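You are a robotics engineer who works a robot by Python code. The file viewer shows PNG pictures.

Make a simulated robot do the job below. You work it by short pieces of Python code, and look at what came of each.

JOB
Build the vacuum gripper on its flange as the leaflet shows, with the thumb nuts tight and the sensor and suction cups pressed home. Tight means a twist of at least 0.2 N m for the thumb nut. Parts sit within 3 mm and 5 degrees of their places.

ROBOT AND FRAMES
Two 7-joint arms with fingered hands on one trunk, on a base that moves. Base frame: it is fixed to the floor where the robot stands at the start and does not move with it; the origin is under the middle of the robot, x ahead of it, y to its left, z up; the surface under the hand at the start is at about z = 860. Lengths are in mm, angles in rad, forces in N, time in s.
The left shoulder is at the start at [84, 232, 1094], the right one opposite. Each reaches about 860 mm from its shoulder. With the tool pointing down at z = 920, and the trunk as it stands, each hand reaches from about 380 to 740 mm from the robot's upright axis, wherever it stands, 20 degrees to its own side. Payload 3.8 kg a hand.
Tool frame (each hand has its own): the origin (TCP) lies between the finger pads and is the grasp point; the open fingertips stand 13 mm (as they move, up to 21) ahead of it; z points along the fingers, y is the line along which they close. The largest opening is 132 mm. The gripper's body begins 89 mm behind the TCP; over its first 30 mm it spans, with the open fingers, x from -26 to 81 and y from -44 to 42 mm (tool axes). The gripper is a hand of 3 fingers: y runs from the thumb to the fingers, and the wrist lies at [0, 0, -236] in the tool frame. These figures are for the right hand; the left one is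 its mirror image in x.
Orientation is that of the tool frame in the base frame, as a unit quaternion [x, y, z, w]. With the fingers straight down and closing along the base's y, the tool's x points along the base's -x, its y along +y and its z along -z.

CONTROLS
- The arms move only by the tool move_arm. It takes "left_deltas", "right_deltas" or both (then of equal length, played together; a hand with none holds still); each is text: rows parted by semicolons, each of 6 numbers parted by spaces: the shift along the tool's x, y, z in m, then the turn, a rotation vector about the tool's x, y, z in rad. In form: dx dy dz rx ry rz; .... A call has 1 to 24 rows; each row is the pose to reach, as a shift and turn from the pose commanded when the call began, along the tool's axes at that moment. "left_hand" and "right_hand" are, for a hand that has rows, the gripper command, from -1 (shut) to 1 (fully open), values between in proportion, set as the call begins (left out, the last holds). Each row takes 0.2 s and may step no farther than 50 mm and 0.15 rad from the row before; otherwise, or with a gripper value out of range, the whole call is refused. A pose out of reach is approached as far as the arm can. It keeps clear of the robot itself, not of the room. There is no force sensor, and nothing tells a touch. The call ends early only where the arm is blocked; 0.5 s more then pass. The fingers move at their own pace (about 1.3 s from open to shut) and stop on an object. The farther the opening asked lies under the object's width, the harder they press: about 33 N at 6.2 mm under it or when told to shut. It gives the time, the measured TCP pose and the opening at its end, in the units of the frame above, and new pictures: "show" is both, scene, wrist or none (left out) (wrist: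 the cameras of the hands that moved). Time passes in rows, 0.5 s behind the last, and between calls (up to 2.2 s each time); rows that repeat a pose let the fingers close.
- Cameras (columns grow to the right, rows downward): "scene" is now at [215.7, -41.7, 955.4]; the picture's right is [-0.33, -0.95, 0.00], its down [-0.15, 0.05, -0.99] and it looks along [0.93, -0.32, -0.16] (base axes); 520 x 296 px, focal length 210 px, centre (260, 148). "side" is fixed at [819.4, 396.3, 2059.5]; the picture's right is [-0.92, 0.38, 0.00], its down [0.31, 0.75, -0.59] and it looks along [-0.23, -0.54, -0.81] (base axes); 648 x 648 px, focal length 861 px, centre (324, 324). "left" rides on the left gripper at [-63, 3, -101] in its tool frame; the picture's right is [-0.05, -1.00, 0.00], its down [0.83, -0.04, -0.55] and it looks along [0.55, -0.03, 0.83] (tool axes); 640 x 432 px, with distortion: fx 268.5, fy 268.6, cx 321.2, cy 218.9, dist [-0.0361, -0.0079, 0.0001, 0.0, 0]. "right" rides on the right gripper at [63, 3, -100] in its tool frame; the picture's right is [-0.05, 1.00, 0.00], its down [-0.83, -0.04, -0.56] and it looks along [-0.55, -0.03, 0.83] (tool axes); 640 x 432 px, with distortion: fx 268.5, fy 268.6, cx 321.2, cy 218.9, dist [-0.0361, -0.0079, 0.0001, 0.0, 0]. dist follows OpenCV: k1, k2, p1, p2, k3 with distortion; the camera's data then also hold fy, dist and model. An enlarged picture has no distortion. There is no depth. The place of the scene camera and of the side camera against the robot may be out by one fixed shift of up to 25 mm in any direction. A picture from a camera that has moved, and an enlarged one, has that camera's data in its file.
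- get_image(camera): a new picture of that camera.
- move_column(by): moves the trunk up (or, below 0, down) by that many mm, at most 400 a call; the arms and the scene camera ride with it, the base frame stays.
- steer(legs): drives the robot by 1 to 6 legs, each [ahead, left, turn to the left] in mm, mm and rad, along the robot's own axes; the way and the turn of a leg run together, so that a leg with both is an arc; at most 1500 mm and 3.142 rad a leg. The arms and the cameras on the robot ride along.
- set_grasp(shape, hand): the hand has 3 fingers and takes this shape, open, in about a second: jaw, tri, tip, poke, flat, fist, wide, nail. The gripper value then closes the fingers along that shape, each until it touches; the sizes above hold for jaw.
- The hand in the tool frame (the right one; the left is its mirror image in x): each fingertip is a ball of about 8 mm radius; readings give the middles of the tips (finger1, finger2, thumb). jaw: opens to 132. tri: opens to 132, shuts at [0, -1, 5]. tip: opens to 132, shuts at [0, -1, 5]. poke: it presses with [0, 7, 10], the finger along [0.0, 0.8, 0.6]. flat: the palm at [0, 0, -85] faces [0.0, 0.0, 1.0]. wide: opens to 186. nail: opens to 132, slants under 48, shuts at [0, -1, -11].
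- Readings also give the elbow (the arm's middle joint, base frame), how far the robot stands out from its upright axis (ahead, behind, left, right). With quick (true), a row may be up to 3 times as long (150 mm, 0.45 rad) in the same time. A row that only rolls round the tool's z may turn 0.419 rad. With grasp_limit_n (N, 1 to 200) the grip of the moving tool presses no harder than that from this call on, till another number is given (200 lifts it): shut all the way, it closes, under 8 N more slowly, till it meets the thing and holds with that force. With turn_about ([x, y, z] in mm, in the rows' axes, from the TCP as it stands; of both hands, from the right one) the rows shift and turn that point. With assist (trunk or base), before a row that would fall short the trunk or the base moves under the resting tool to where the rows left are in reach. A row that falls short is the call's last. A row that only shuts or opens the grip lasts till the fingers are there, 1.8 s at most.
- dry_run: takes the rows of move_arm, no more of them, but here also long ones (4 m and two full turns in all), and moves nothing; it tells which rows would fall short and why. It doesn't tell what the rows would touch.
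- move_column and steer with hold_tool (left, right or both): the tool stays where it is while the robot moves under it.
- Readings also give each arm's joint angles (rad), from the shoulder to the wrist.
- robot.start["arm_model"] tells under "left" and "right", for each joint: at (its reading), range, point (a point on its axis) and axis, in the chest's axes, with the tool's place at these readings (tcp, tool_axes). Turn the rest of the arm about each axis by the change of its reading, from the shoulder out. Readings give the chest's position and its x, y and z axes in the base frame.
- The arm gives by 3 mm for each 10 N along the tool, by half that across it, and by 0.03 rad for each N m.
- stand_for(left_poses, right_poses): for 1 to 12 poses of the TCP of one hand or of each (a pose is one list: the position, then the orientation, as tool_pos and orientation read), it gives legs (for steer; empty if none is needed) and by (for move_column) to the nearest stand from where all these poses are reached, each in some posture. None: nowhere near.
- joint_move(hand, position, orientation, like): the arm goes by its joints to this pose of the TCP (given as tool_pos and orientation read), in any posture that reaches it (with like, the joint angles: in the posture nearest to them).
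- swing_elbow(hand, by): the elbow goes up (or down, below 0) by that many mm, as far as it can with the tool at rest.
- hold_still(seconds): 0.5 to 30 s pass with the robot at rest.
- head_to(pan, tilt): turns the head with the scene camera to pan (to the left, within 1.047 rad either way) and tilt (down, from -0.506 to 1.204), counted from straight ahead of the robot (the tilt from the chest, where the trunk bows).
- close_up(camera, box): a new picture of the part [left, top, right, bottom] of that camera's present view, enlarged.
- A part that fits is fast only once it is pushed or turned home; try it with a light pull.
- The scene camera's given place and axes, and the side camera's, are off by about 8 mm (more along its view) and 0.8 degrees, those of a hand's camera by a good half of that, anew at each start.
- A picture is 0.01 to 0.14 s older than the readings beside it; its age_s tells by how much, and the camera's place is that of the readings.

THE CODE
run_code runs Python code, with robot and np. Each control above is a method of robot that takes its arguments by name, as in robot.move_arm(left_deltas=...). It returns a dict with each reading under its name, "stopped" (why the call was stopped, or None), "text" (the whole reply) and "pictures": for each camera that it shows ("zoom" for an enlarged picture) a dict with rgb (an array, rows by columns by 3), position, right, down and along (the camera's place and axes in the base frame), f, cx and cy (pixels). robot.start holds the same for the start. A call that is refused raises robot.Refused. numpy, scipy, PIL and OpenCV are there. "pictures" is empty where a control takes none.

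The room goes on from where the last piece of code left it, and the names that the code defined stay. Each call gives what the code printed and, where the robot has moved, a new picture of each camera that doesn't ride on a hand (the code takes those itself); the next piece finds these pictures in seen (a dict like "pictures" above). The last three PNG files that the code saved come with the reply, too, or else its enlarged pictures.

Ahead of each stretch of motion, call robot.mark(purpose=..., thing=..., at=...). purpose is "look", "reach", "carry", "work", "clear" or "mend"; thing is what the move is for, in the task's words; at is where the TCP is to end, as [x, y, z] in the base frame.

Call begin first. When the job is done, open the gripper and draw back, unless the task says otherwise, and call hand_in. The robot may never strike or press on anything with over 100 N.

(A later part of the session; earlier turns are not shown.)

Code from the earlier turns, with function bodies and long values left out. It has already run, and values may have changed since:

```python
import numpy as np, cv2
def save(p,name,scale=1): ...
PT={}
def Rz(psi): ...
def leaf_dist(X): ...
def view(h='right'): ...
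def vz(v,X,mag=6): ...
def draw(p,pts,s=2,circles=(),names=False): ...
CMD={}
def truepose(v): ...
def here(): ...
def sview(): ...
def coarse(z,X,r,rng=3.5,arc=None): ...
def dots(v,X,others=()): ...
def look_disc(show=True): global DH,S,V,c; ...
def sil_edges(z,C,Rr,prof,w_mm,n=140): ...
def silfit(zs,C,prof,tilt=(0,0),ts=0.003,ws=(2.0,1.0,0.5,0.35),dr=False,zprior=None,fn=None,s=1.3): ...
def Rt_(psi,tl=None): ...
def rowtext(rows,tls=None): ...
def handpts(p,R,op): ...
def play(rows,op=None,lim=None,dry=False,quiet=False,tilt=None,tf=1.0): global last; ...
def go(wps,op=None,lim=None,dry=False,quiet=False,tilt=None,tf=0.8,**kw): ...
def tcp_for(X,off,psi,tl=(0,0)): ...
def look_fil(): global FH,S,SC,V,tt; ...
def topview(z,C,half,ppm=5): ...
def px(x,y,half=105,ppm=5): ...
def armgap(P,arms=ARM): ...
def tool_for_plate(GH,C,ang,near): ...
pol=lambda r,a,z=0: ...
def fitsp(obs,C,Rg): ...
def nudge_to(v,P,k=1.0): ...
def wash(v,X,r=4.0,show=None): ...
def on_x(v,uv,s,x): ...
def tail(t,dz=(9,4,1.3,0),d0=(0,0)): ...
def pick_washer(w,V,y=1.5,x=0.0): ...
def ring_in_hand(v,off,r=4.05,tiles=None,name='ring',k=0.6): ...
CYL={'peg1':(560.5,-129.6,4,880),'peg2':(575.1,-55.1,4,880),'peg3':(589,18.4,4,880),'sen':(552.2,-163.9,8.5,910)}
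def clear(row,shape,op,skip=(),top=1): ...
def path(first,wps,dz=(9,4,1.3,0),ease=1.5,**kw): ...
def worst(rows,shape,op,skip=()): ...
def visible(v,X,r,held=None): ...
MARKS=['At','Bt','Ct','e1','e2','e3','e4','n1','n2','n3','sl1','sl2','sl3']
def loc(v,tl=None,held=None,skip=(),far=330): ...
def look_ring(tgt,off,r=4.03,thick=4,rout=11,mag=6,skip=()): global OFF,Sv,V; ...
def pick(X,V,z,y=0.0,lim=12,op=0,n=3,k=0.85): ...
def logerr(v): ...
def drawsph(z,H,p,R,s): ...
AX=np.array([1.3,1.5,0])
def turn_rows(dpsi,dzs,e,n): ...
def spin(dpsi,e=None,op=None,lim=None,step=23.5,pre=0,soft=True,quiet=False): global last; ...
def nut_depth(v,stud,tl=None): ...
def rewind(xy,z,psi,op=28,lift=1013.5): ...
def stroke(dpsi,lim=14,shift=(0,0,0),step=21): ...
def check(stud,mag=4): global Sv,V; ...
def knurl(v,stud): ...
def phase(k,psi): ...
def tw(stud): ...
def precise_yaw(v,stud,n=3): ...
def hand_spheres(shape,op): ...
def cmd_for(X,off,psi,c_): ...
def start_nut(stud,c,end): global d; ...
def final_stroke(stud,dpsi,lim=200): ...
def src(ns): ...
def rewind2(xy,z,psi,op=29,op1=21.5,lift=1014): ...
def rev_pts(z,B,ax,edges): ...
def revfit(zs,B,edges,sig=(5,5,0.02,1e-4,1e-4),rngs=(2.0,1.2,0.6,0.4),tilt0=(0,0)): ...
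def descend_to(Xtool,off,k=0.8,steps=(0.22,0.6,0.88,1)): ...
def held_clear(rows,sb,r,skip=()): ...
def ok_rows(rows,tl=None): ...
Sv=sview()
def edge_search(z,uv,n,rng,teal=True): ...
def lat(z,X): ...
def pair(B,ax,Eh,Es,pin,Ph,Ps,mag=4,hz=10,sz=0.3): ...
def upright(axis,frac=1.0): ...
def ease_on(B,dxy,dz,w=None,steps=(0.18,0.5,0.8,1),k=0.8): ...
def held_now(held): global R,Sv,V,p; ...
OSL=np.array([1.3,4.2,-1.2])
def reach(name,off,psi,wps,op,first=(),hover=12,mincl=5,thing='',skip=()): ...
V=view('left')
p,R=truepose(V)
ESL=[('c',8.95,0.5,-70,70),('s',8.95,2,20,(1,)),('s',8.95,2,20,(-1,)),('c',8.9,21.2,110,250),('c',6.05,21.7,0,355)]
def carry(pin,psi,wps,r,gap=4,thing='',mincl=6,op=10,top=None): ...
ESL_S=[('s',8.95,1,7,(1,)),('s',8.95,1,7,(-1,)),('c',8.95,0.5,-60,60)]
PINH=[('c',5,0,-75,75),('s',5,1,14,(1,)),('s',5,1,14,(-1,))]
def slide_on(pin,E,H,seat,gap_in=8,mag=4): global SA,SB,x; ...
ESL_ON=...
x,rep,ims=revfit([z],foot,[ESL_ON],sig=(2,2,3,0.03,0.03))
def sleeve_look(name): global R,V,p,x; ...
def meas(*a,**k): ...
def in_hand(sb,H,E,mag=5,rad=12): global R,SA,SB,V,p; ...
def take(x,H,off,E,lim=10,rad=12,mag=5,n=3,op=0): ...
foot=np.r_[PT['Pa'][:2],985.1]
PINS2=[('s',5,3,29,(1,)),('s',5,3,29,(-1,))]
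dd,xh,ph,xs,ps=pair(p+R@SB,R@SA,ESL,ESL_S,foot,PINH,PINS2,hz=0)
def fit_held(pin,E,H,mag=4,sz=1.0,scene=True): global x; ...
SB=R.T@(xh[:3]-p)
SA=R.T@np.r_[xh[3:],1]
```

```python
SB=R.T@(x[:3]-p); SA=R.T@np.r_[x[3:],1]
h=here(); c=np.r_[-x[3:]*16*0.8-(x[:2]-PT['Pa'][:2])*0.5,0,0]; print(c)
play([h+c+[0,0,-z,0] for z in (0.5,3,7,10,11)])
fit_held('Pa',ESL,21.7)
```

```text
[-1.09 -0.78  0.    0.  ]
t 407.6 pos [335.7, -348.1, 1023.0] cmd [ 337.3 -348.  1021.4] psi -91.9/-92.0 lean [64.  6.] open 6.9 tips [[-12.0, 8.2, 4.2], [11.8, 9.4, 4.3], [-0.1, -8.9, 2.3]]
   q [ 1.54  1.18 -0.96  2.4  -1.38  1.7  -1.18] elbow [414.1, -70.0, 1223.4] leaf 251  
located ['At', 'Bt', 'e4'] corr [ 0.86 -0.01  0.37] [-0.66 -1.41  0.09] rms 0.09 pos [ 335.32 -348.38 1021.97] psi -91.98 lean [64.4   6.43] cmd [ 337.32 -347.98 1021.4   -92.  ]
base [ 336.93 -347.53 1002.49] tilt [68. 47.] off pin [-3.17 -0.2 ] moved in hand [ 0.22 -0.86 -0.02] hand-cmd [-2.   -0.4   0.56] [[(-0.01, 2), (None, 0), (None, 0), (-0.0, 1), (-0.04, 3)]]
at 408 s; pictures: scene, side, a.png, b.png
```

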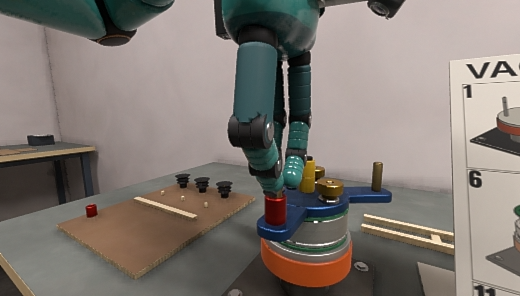

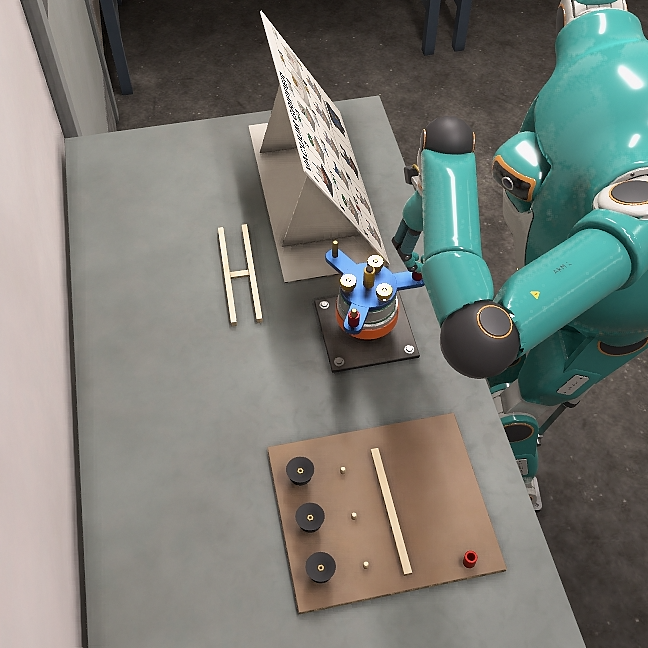

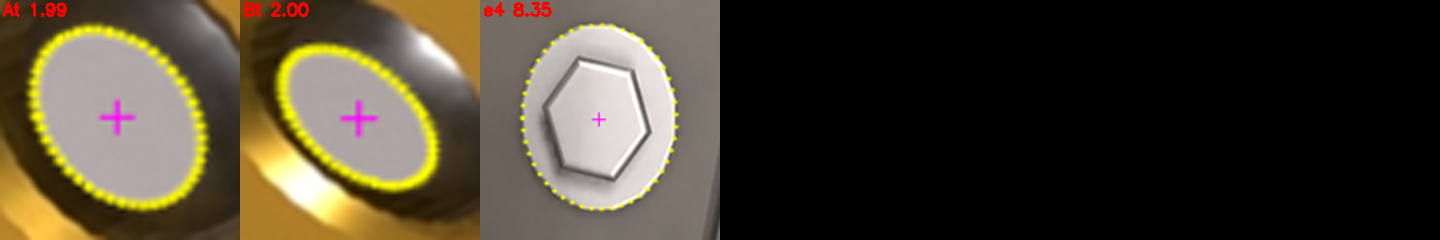

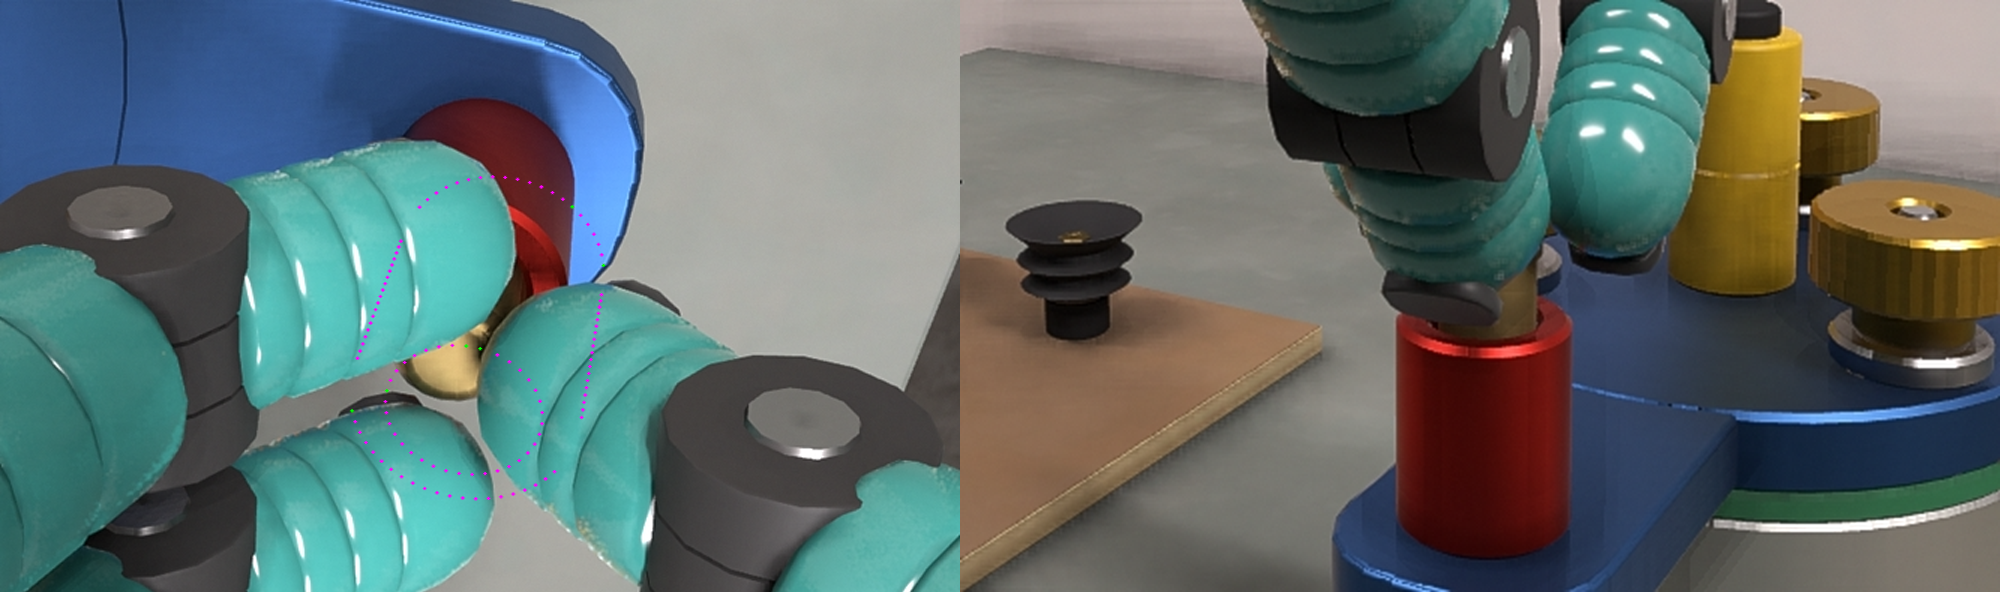

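```python
robot.mark(purpose='clear',thing='sleeve',at=[338.,-347.,1036.])
h=here()
play([h+[1,0,2,0],h+[1.5,0.5,9,0],h+[1.5,0.5,15,0]],op=25,tilt=(0,0))
held_now(None); foot=np.r_[PT['Pa'][:2],985.1]
z=vz(V,foot+[0,0,18],4); x,rep,ims=revfit([z],foot,[ESL_ON],sig=(2,2,3,0.03,0.03)); print('sleeve on Pa',x,rep); save(ims[0],'c.png')
assert abs(x[2]-985.1)<1.2
CYL['sA']=(PT['Pa'][0],PT['Pa'][1],9,1007.2)
reach('sl3',OSL,20,[np.r_[352,-300,1052,-80],np.r_[440,20,985,5]],25,thing='sleeve')
sleeve_look('sl3')
```

```text
t 408.5 pos [337.2, -348.1, 1038.6] cmd [ 338.8 -347.5 1036.4] psi -91.9/-92.0 lean [-3.  3.] open 24.9 tips [[-11.9, 19.8, 4.7], [11.9, 20.0, 5.7], [0.4, -22.0, 3.3]]
   q [ 1.57  1.22 -0.94  2.35 -1.27  1.7  -1.25] elbow [412.6, -61.8, 1228.2] leaf 250  
located ['At', 'Bt', 'e1', 'e4'] corr [ 0.69  0.15 -1.23] [-1.32 -0.75 -0.93] rms 0.37 pos [ 336.41 -348.07 1037.83] psi -92.04 lean [-3.35  1.4 ] cmd [ 338.82 -347.48 1036.4   -92.  ]
sleeve on Pa [ 339.95 -346.94  984.75   -0.      0.  ] [[(-0.0, 21), (0.0, 17), (-0.0, 19), (-0.01, 6), (-0.01, 6), (-0.0, 7), (-0.0, 7)]]
(25.7, 'Pa')
[[342.0, -335.0, 1043.0, -89.0], [351.0, -304.0, 1052.0, -81.0], [359.0, -274.0, 1051.0, -73.0], [368.0, -243.0, 1049.0, -65.0], [376.0, -213.0, 1045.0, -58.0], [384.0, -183.0, 1041.0, -50.0], [392.0, -153.0, 1036.0, -42.0], [401.0, -123.0, 1031.0, -34.0], [409.0, -94.0, 1024.0, -27.0], [417.0, -65.0, 1017.0, -19.0], [424.0, -36.0, 1009.0, -11.0], [432.0, -8.0, 999.0, -3.0], [440.0, 18.0, 986.0, 5.0], [446.0, 43.0, 962.0, 12.0], [451.0, 60.0, 929.0, 18.0], [453.0, 66.0, 915.0, 20.0], [453.0, 66.0, 906.0, 20.0], [453.0, 66.0, 903.0, 20.0]]
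18 rows: every row is in reach | leaf 124
t 412.4 pos [451.5, 66.4, 901.6] cmd [453.1  66.3 902.8] psi 19.8/20.0 lean [-7.  5.] open 25.4 tips [[-11.9, 19.8, 4.7], [11.9, 20.0, 5.7], [0.4, -22.0, 3.3]]
   q [ 0.96  2.14 -1.44  1.86 -1.19  0.93 -0.95] elbow [210.0, 106.8, 1308.9] leaf 462  
located [] corr [0. 0. 0.] [0. 0. 0.] rms 0.00 pos [453.32  66.51 902.42] psi 19.83 lean [-6.38  1.07] cmd [453.11  66.27 902.8   20.  ]
[450.6   70.57 870.3   -0.    -0.  ] [[(0.12, 20), (0.11, 19), (-0.05, 19), (0.08, 21), (0.08, 36)]]
top in tool [ 1.12  4.71 10.44]
at 412 s; pictures: scene, side, a.png, c.png, b.png
```

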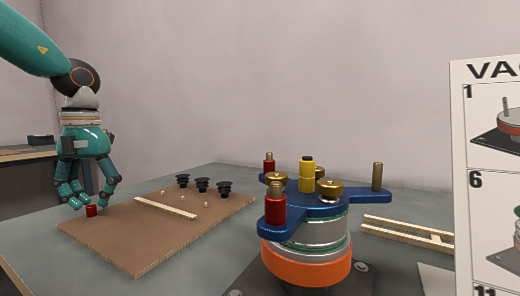

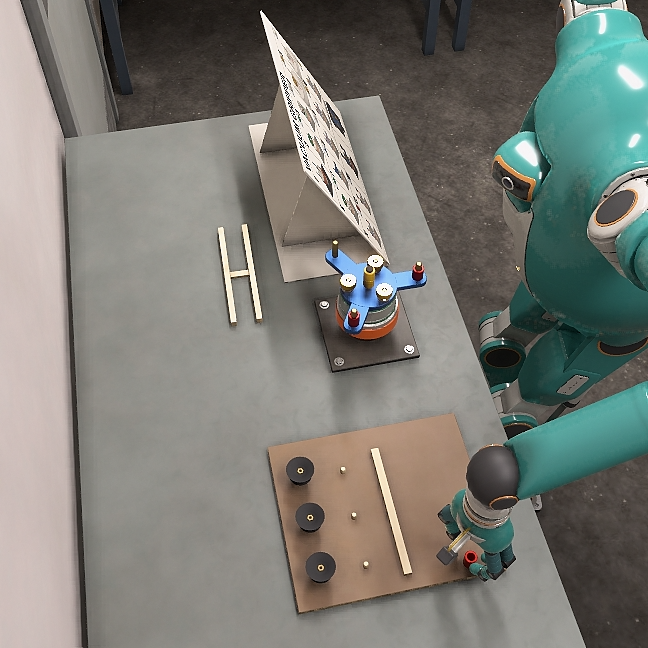

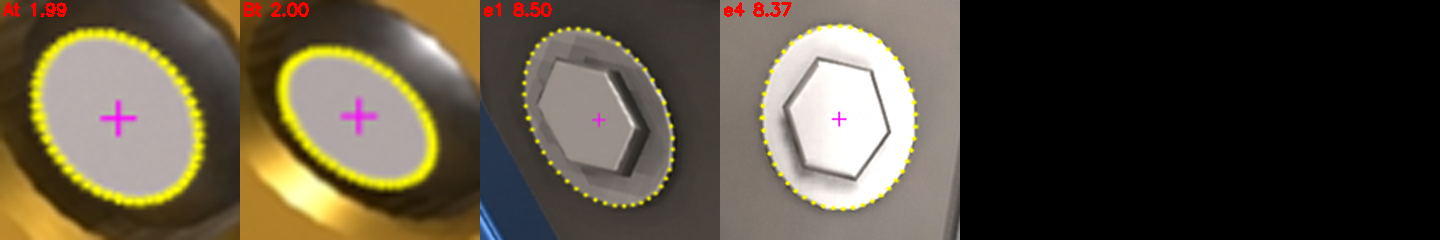

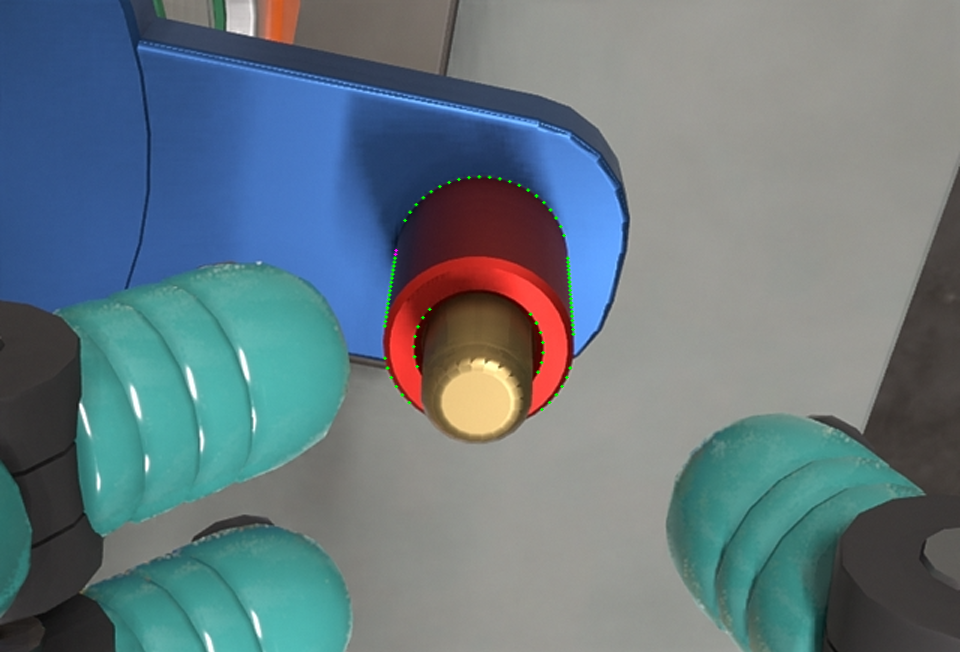

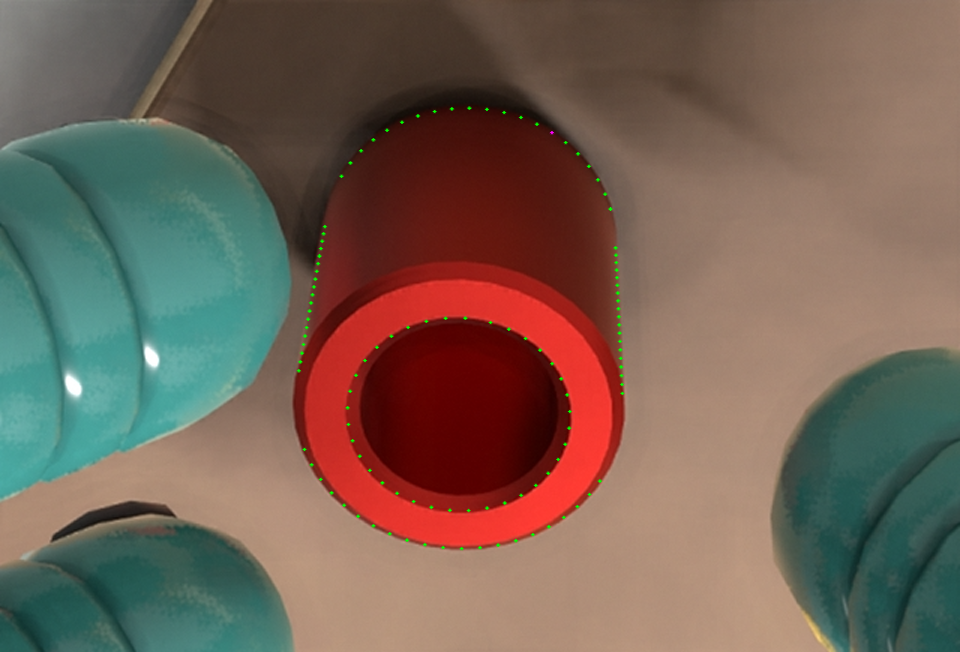

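```python
z=vz(V,PT['sl3']-[0,0,10],6); x,rep,ims=revfit([z],x[:3],[ESL],sig=(5,5,1.0,1e-4,1e-4)); print(x,rep,R.T@(x[:3]+[0,0,21.7]-p))
MARKS.remove('sl3'); CYL.pop('sl3')
take(x,21.7,[1.4,4.0,-3.2],ESL,lim=8,op=0,n=3)
```

```text
[451.13  70.76 871.31  -0.    -0.  ] [[(0.02, 21), (0.04, 19), (0.01, 19), (-0.01, 21), (0.02, 36)]] [0.56 4.71 9.43]
t 415.2 pos [454.2, 67.2, 890.2] cmd [453.4  66.8 890.2] psi 19.8/20.0 lean [-7.  3.] open 9.1 tips [[-11.7, 11.0, 5.1], [12.2, 12.8, 6.2], [-0.5, -12.8, 4.1]]
   q [ 0.95  2.11 -1.45  1.85 -1.19  0.91 -0.95] elbow [216.0, 106.9, 1302.5] leaf 462  
located [] corr [0. 0. 0.] [0. 0. 0.] rms 0.00 pos [454.78  66.86 889.59] psi 19.76 lean [-4.52 -1.97] cmd [453.44  66.85 890.17  20.  ]
[452.28  68.87 870.62  -0.03   0.03] [-28.22  26.65] [[(-0.0, 14), (-0.15, 4), (0.02, 6), (-0.04, 13), (0.01, 36)]]
top in tool [ 2.07  3.48 -2.73] base in tool [ 1.58  2.74 18.97]
at 415 s; pictures: scene, side, b.png
```

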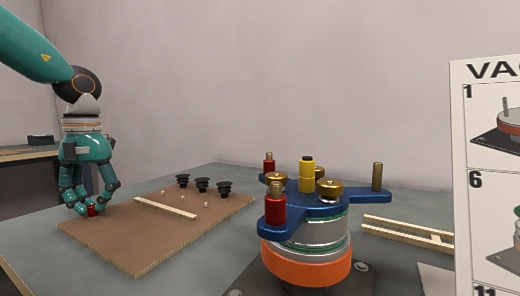

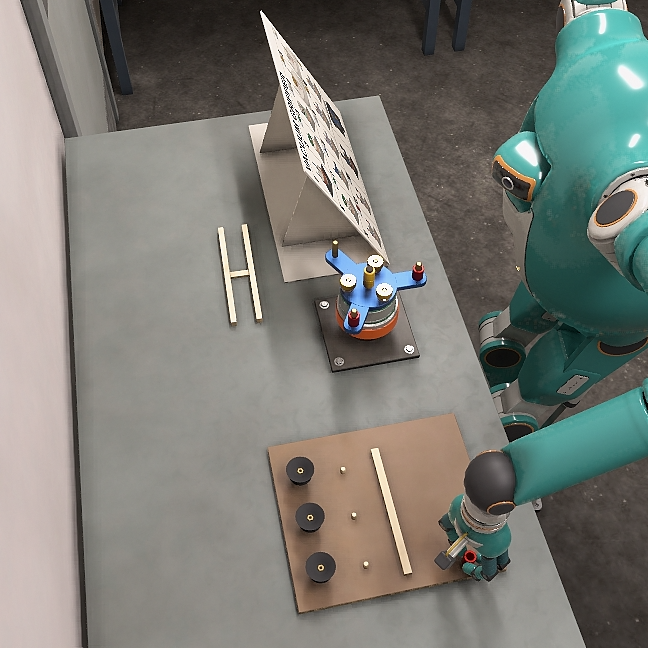

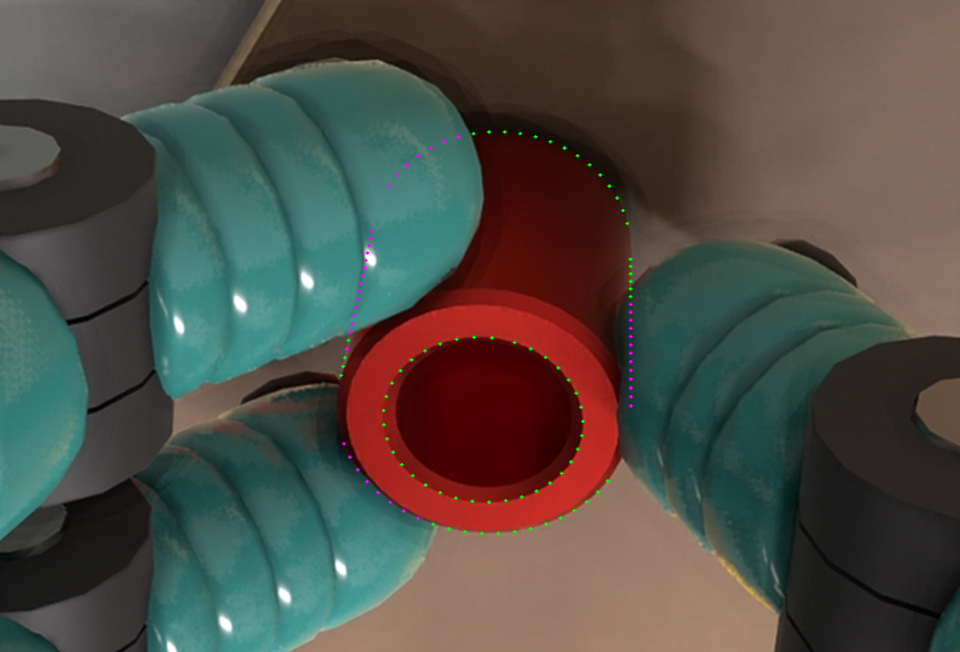

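```python
carry('Pb',92,[np.r_[452,45,960,26],np.r_[448,-200,1058,58],np.r_[446,-405,1068,86]],9,thing='sleeve')
held_now([1.5,4,8,13]); foot=np.r_[PT['Pb'][:2],985.0]
dd,xh,ph,xs,ps=pair(p+R@SB,R@SA,ESL,ESL_S,foot,PINH,PINS2,hz=0)
```

```text
tilt [-24.  33.   0.] (29.6, 'P0') (24.2, 'P0') (16.6, 'Pb')
[[453.0, 67.0, 893.0, 20.0], [453.0, 67.0, 902.0, 20.0], [453.0, 64.0, 918.0, 21.0], [452.0, 49.0, 954.0, 25.0], [451.0, 23.0, 981.0, 30.0], [451.0, -10.0, 1001.0, 35.0], [450.0, -45.0, 1017.0, 39.0], [450.0, -82.0, 1031.0, 43.0], [449.0, -118.0, 1042.0, 48.0], [449.0, -156.0, 1051.0, 52.0], [448.0, -194.0, 1057.0, 57.0], [448.0, -233.0, 1061.0, 62.0], [447.0, -271.0, 1063.0, 67.0], [447.0, -310.0, 1065.0, 72.0], [446.0, -348.0, 1067.0, 78.0], [446.0, -387.0, 1068.0, 83.0], [447.0, -425.0, 1062.0, 89.0], [448.0, -438.0, 1053.0, 92.0], [448.0, -438.0, 1044.0, 92.0], [448.0, -438.0, 1042.0, 92.0], [448.0, -438.0, 1040.0, 92.0]]
21 rows: every row is in reach | leaf 17
t 419.7 pos [446.8, -439.0, 1041.7] cmd [ 448.2 -438.  1040.2] psi 91.9/92.0 lean [-31. -26.] open 9.0 tips [[-12.4, 10.9, 5.1], [12.2, 11.5, 5.4], [-0.5, -12.8, 4.1]]
   q [ 1.62  0.97 -1.04  1.79 -1.42  1.74  1.65] elbow [436.4, -139.1, 1215.7] leaf 166  
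located ['At', 'Bt', 'e1'] corr [-0.97 -0.16 -0.18] [-1.38  0.23 -1.16] rms 0.12 pos [ 446.8  -436.92 1039.86] psi 91.84 lean [-32.27 -25.37] cmd [ 448.16 -438.03 1040.21   92.  ]
hand: part [ 443.69 -438.95 1020.91] tilt [ 3. -2.] pin [ 444.34 -438.33] diff [-0.66 -0.62] | scene lateral 0.79 (hand says 0.73), tilt lateral 3 (hand 2), base over foot 35.74
   res [[(-0.03, 13), (-0.04, 5), (-0.03, 4), (-0.15, 12), (-0.01, 36)]] [[(-0.0, 13), (-0.03, 14), (0.03, 14)]] [[(0.03, 7), (-0.01, 6), (0.01, 18)]] [[(-0.04, 21), (0.04, 23)]]
   combined offset [-0.66 -0.67]
at 420 s; pictures: scene, side, a.png, b.png
```

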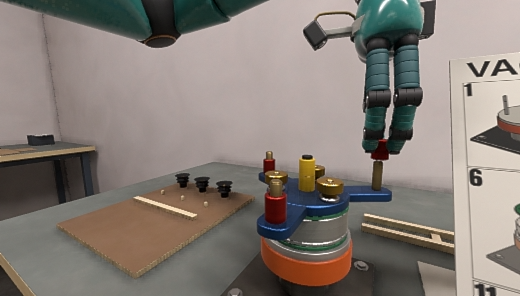

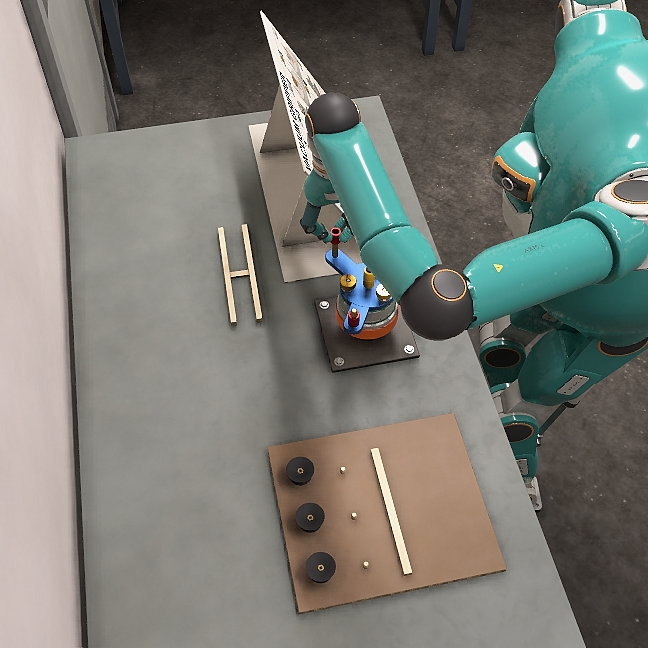

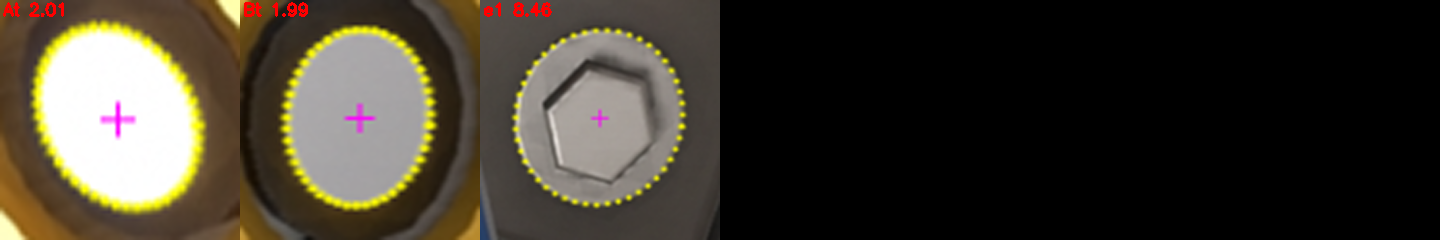

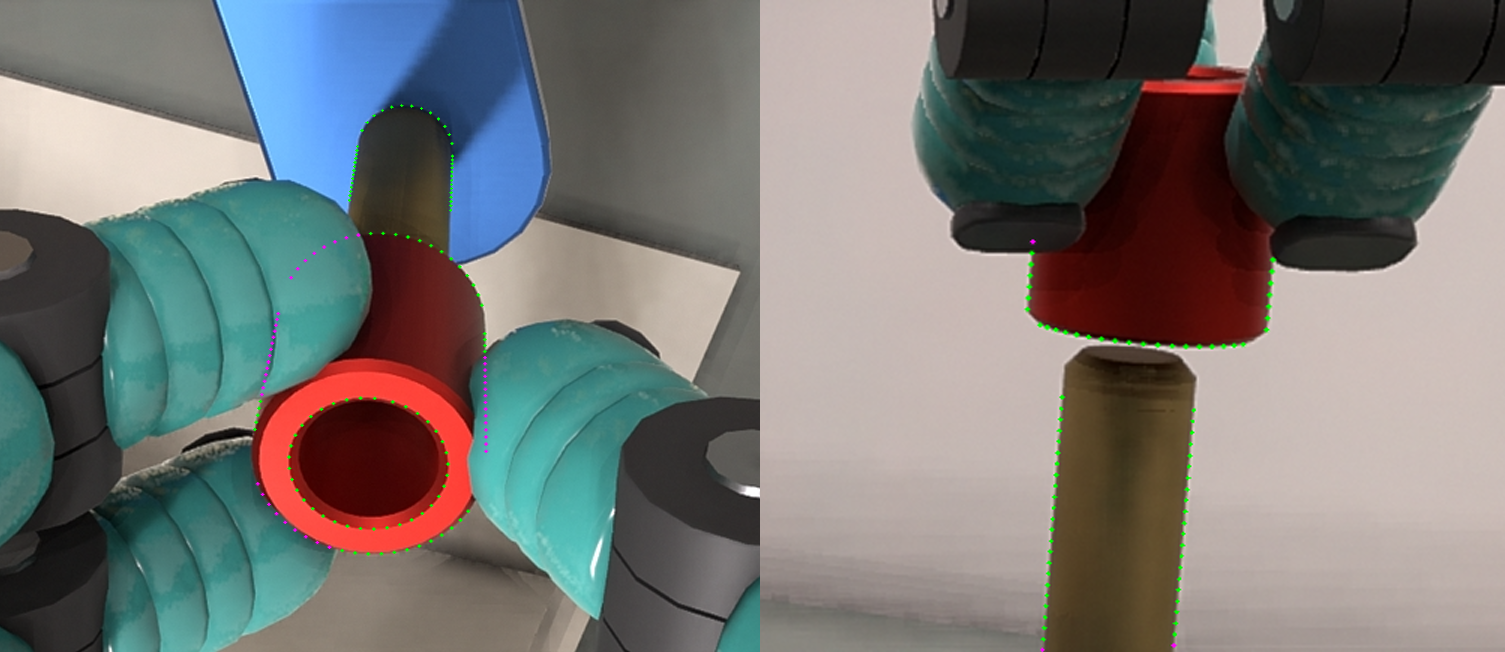

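```python
SB=R.T@(xh[:3]-p); SA=R.T@np.r_[xh[3:],1]; PT['Pb'][:2]=ph[:2]
h=here(); print([round(leaf_dist(handpts(h[:3]-[0,0,z],Rt_(h[3]),25)).min()) for z in (0,10,20,30,36)])
c=np.r_[-dd*np.array([1.2,0.9]),0,0]
play([h+c+[0,0,-z,0] for z in (0.4,1.6,4,8,12,15,16)])
fit_held('Pb',ESL,21.7)
```

```text
[19, 17, 18, 19, 21]
t 421.4 pos [447.8, -437.7, 1025.7] cmd [ 448.9 -437.4 1024.2] psi 91.9/92.0 lean [-34. -26.] open 7.0 tips [[-12.5, 8.1, 4.0], [11.8, 10.2, 5.3], [0.1, -9.2, 1.7]]
   q [ 1.6   0.97 -1.05  1.8  -1.44  1.72  1.64] elbow [434.7, -135.7, 1204.7] leaf 153  
located ['At', 'Bt', 'e1'] corr [ 0.35 -1.    0.38] [-0.88  0.11 -0.32] rms 0.06 pos [ 447.74 -436.28 1024.59] psi 91.78 lean [-32.81 -25.91] cmd [ 448.95 -437.42 1024.21   92.  ]
base [ 444.77 -438.18 1006.12] tilt [-104.    0.] off pin [0.43 0.15] moved in hand [-0.12 -0.14 -0.49] hand-cmd [-1.21  1.15  0.38] [[(0.03, 14), (None, 0), (None, 0), (-0.11, 9), (0.03, 32)]]
at 421 s; pictures: scene, side, a.png, b.png
```

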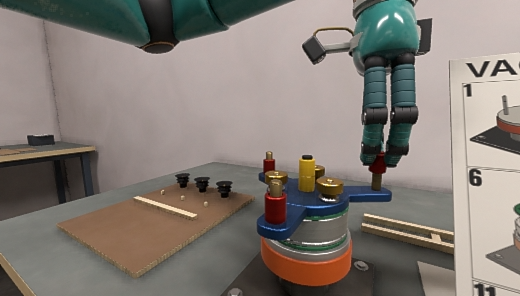

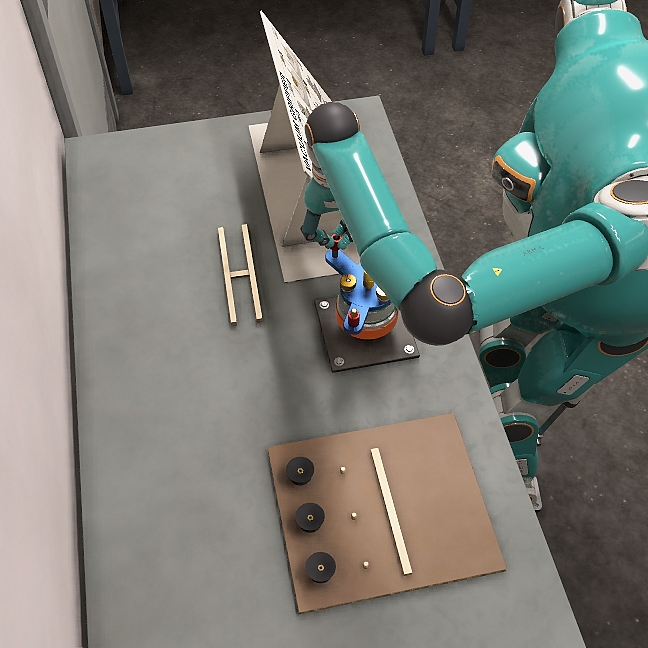

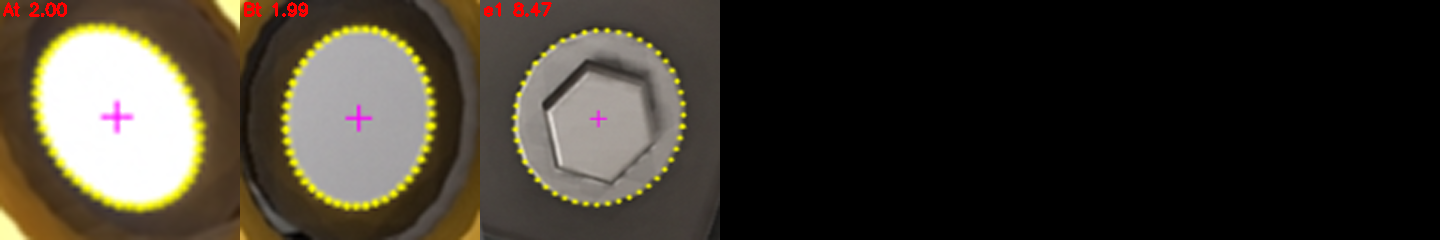

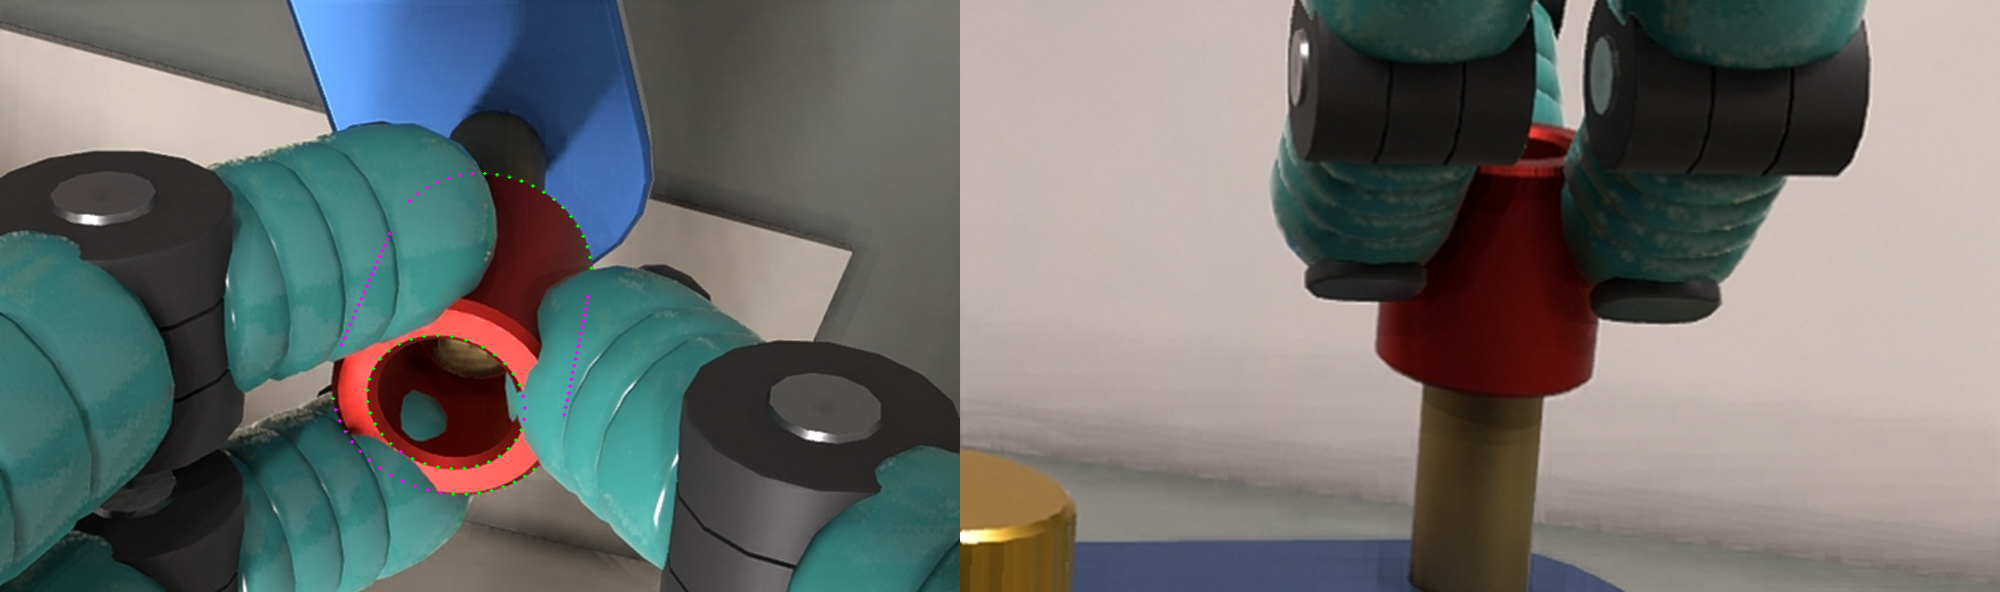

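```python
robot.mark(purpose='clear',thing='sleeve',at=[447.,-437.,1038.])
h=here()
play([h,h+[-0.5,0,3,0],h+[-1,0.5,10,0],h+[-1,1,14,0]],op=25,tilt=(0,0))
held_now(None); foot=np.r_[PT['Pb'][:2],985.0]
z=vz(V,foot+[0,0,18],4); x,rep,ims=revfit([z],foot,[ESL_ON],sig=(2,2,3,0.03,0.03)); print('sleeve on Pb',x,rep)
CYL['sB']=(PT['Pb'][0],PT['Pb'][1],9,1007.2)
zs=vz(Sv,foot+[0,0,15],6); save(np.hstack([ims[0][:592],draw(zs,[],2)[:592]]),'b.png')
zc=vz(Sv,PT['cup1']-[0,0,17],6); zc2=vz(Sv,PT['cup3']-[0,0,17],6); save(np.hstack([draw(zc,[],3)[200:700,500:1100],draw(zc2,[],3)[200:700,500:1100]]),'c.png')
```

```text
t 422.7 pos [446.7, -438.0, 1038.1] cmd [ 447.9 -436.4 1038.2] psi 91.8/92.0 lean [-1. -1.] open 24.5 tips [[-11.8, 19.9, 4.9], [12.3, 20.9, 5.1], [0.2, -21.0, 4.0]]
   q [ 1.63  0.96 -1.05  1.81 -1.44  1.75  1.67] elbow [434.5, -144.4, 1218.0] leaf 164  
located ['At', 'Bt', 'e1'] corr [ 0.02 -1.31  0.43] [-1.32 -0.7  -1.55] rms 0.14 pos [ 447.11 -434.97 1038.05] psi 91.77 lean [ 0.75 -3.6 ] cmd [ 447.95 -436.42 1038.21   92.  ]
sleeve on Pb [ 444.15 -438.69  984.86   -0.     -0.  ] [[(0.0, 21), (-0.01, 19), (-0.01, 19), (0.01, 6), (-0.0, 6), (0.03, 7), (0.03, 7)]]
at 423 s; pictures: scene, side, a.png, b.png, c.png
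```

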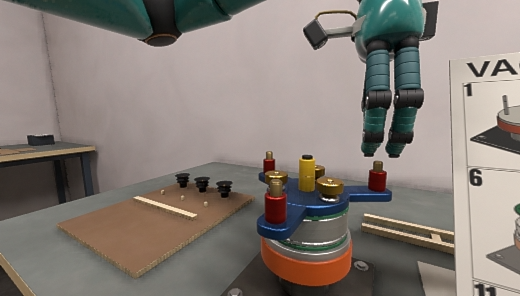

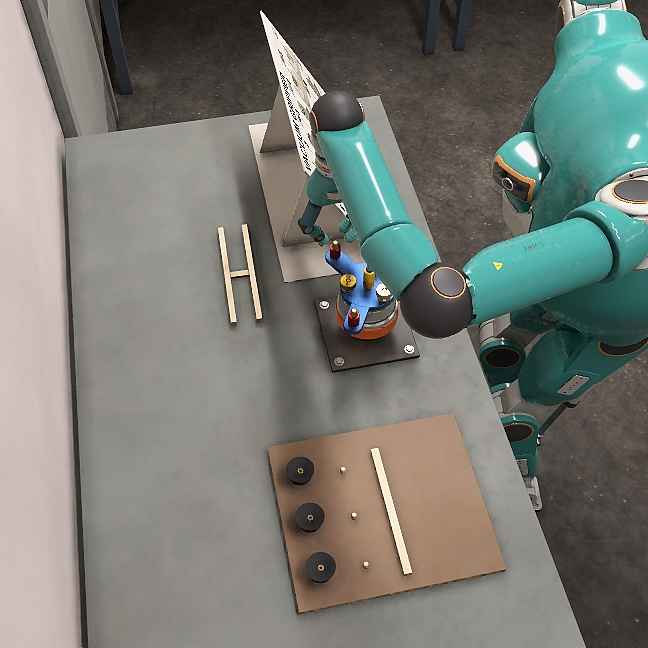

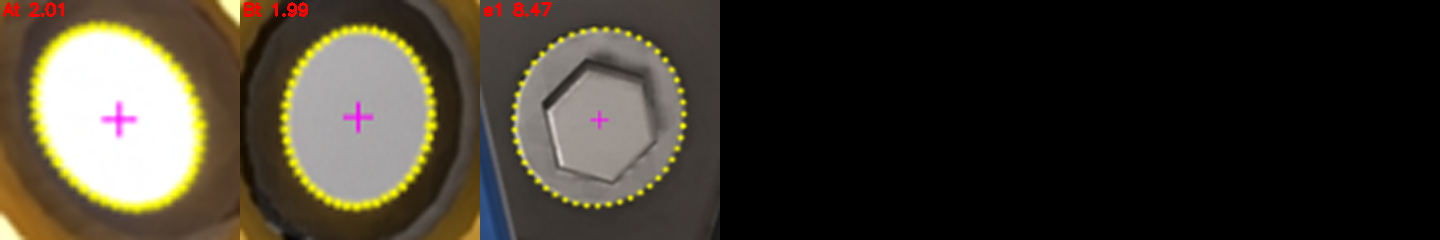

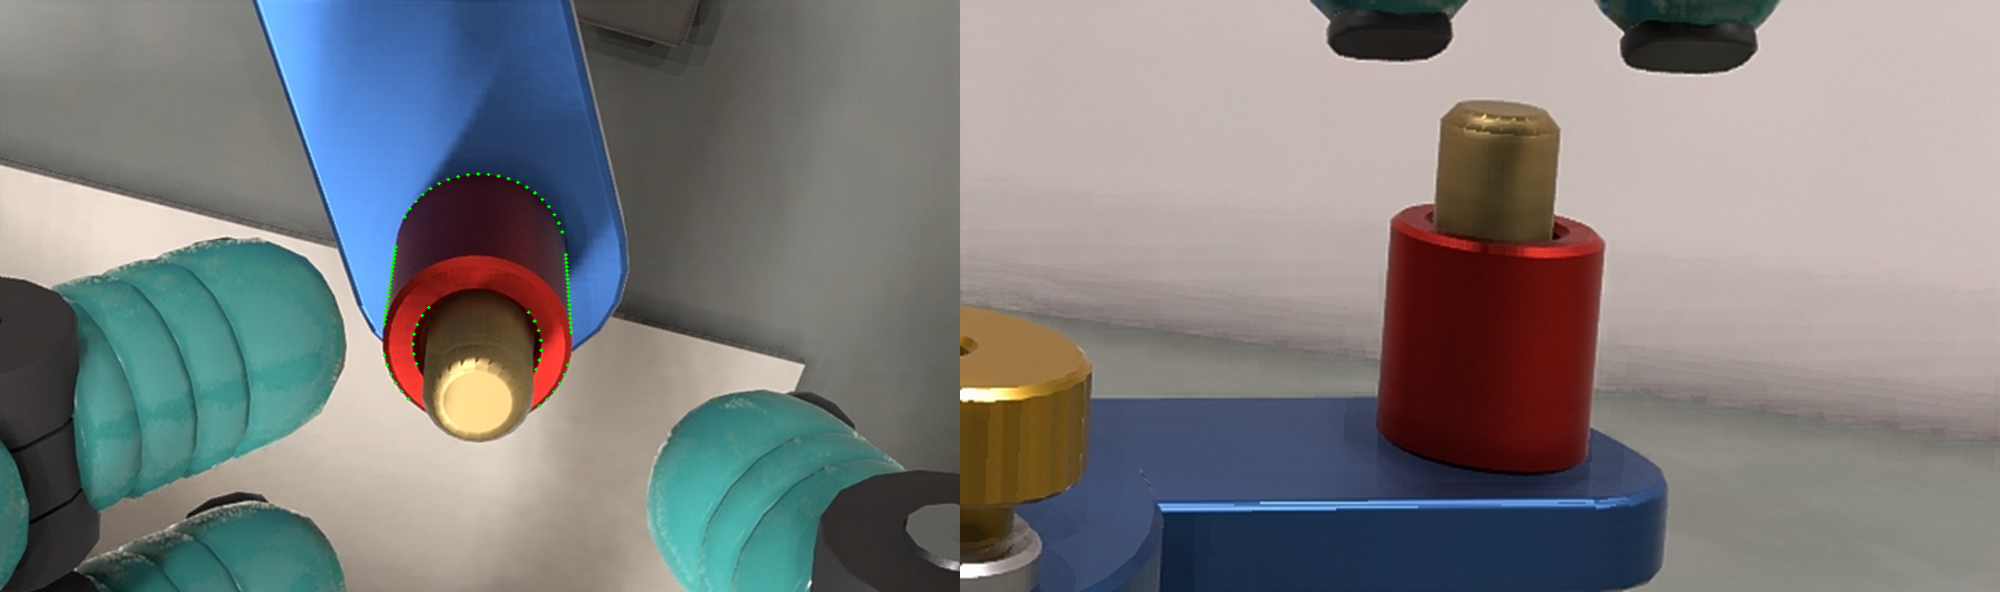

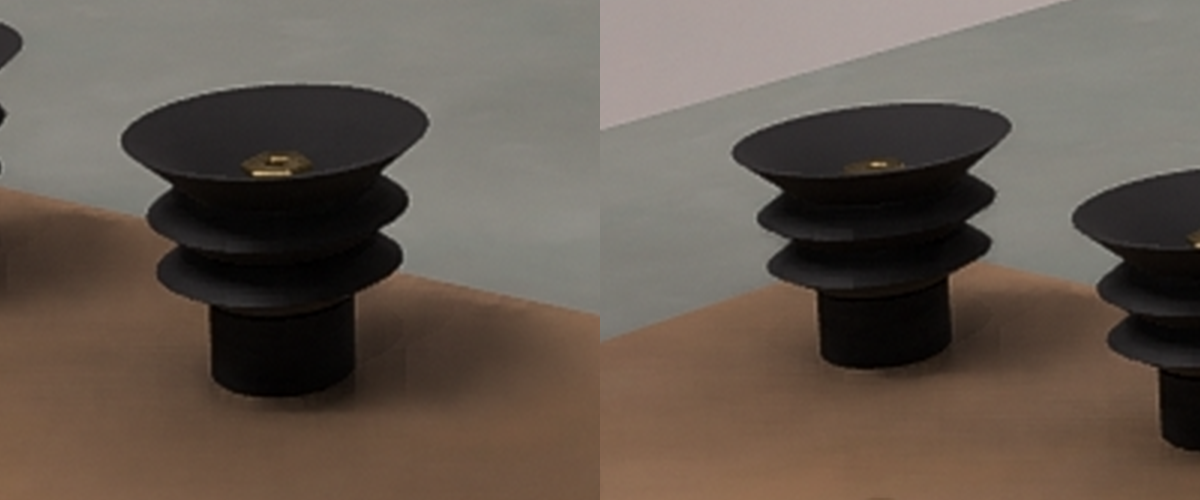

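```python
OC=np.array([1.3,3.0,-10.0])
for s in ('cup1','cup2','cup3'):
    print(s)
    for ps in (50,65,79,95,110):
        q=np.r_[PT[s]-Rz(ps)@(OC-AX),ps]
        rr=[np.r_[q[:2],1000,ps],q]
        print('  ',ps,clear(q,'jaw',50,skip=(s,),top=2),robot.dry_run(left_deltas=rowtext(rr,[np.zeros(3)]*2))['text'].split('\n')[0][:150])
save(V['rgb'][:40,:40],'b.png');save(V['rgb'][:40,:40],'a.png');save(V['rgb'][:40,:40],'c.png')
```

```text
cup1
   50 [(19.5, 'peg1'), (24.8, 'cup2')] every row is in reach
   65 [(17.5, 'peg1'), (34.0, 'cup2')] every row is in reach
   79 [(19.8, 'peg1'), (42.4, 'cup2')] every row is in reach
   95 [(17.7, 'peg1'), (45.3, 'cup2')] every row is in reach
   110 [(20.8, 'peg1'), (35.1, 'cup2')] every row is in reach
cup2
   50 [(18.9, 'peg2'), (24.7, 'cup3')] every row is in reach
   65 [(17.2, 'peg2'), (33.8, 'cup3')] every row is in reach
   79 [(19.7, 'peg2'), (40.5, 'cup1')] every row is in reach
   95 [(17.6, 'peg2'), (30.6, 'cup1')] every row is in reach
   110 [(20.6, 'peg2'), (21.0, 'cup1')] every row is in reach
cup3
   50 [(18.9, 'peg3'), (33.4, 'cup2')] every row is in reach
   65 [(17.2, 'peg3'), (43.4, 'cup2')] every row is in reach
   79 [(19.7, 'peg3'), (40.3, 'cup2')] every row is in reach
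   95 [(17.6, 'peg3'), (30.4, 'cup2')] every row is in reach
   110 [(20.6, 'peg3'), (20.9, 'cup2')] every row is in reach
at 423 s; pictures: scene, side, b.png, a.png, c.png
```

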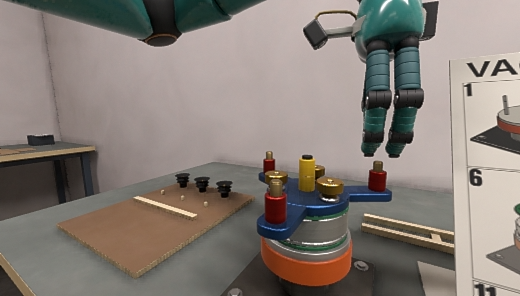

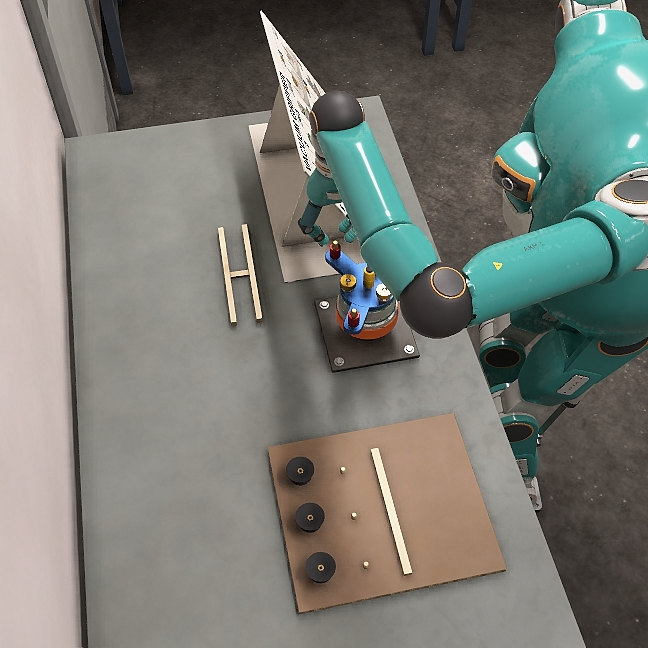

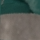

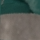

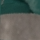

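```python
reach('cup1',OC,85,[np.r_[470,-395,1052,91],np.r_[600,-180,985,86]],50,thing='suction cup',hover=22)
V=view('left'); tl=[]; loc(V,tl); p,R=truepose(V); Sv=sview()
B=np.r_[PT['cup1'][:2],870.3]
ECUP=[('c',20.9,34.9,0,357),('c',18,24.5,-60,60),('c',17,16.5,-60,60)]
z=vz(V,B+[0,0,25],3); x,rep,ims=revfit([z],B,[ECUP[:1]],sig=(5,5,0.8,1e-4,1e-4)); print(x,rep,'top in tool',R.T@(x[:3]+[0,0,34.9]-p))
x2,rep,ims=revfit([z],x[:3],[ECUP+[('c',10,0.2,-60,60)]],sig=(1e-3,1e-3,1e-3,1e-4,1e-4),rngs=(1.5,)); print(rep); save(ims[0],'b.png'); save(V,'c.png')
```

```text
(11.1, 'Pc')
[[455.0, -423.0, 1045.0, 92.0], [473.0, -390.0, 1052.0, 91.0], [492.0, -356.0, 1048.0, 90.0], [512.0, -322.0, 1041.0, 89.0], [531.0, -290.0, 1033.0, 89.0], [551.0, -257.0, 1022.0, 88.0], [571.0, -226.0, 1010.0, 87.0], [590.0, -195.0, 995.0, 86.0], [608.0, -168.0, 974.0, 86.0], [623.0, -148.0, 943.0, 85.0], [628.0, -141.0, 929.0, 85.0], [628.0, -141.0, 920.0, 85.0], [628.0, -141.0, 917.0, 85.0]]
13 rows: every row is in reach | leaf 33
t 425.6 pos [627.2, -142.8, 918.3] cmd [ 627.5 -141.4  917.2] psi 84.8/85.0 lean [-1. -1.] open 50.2 tips [[-11.7, 32.8, 5.3], [12.7, 33.4, 4.5], [0.5, -33.7, 3.9]]
   q [ 1.21  1.42 -1.06  1.4  -1.51  1.46  0.58] elbow [376.1, 15.4, 1183.9] leaf 392  
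located [] corr [0. 0. 0.] [0. 0. 0.] rms 0.00 pos [ 626.62 -139.97  918.19] psi 84.83 lean [-0.19  1.56] cmd [ 627.53 -141.43  917.19   85.  ]
[ 624.13 -138.53  870.86   -0.      0.  ] [[(-0.0, 72)]] top in tool [-1.19  2.6  12.43]
[[(0.02, 72), (-0.39, 23), (0.07, 24), (-0.44, 14)]]
at 426 s; pictures: scene, side, b.png, c.png
```

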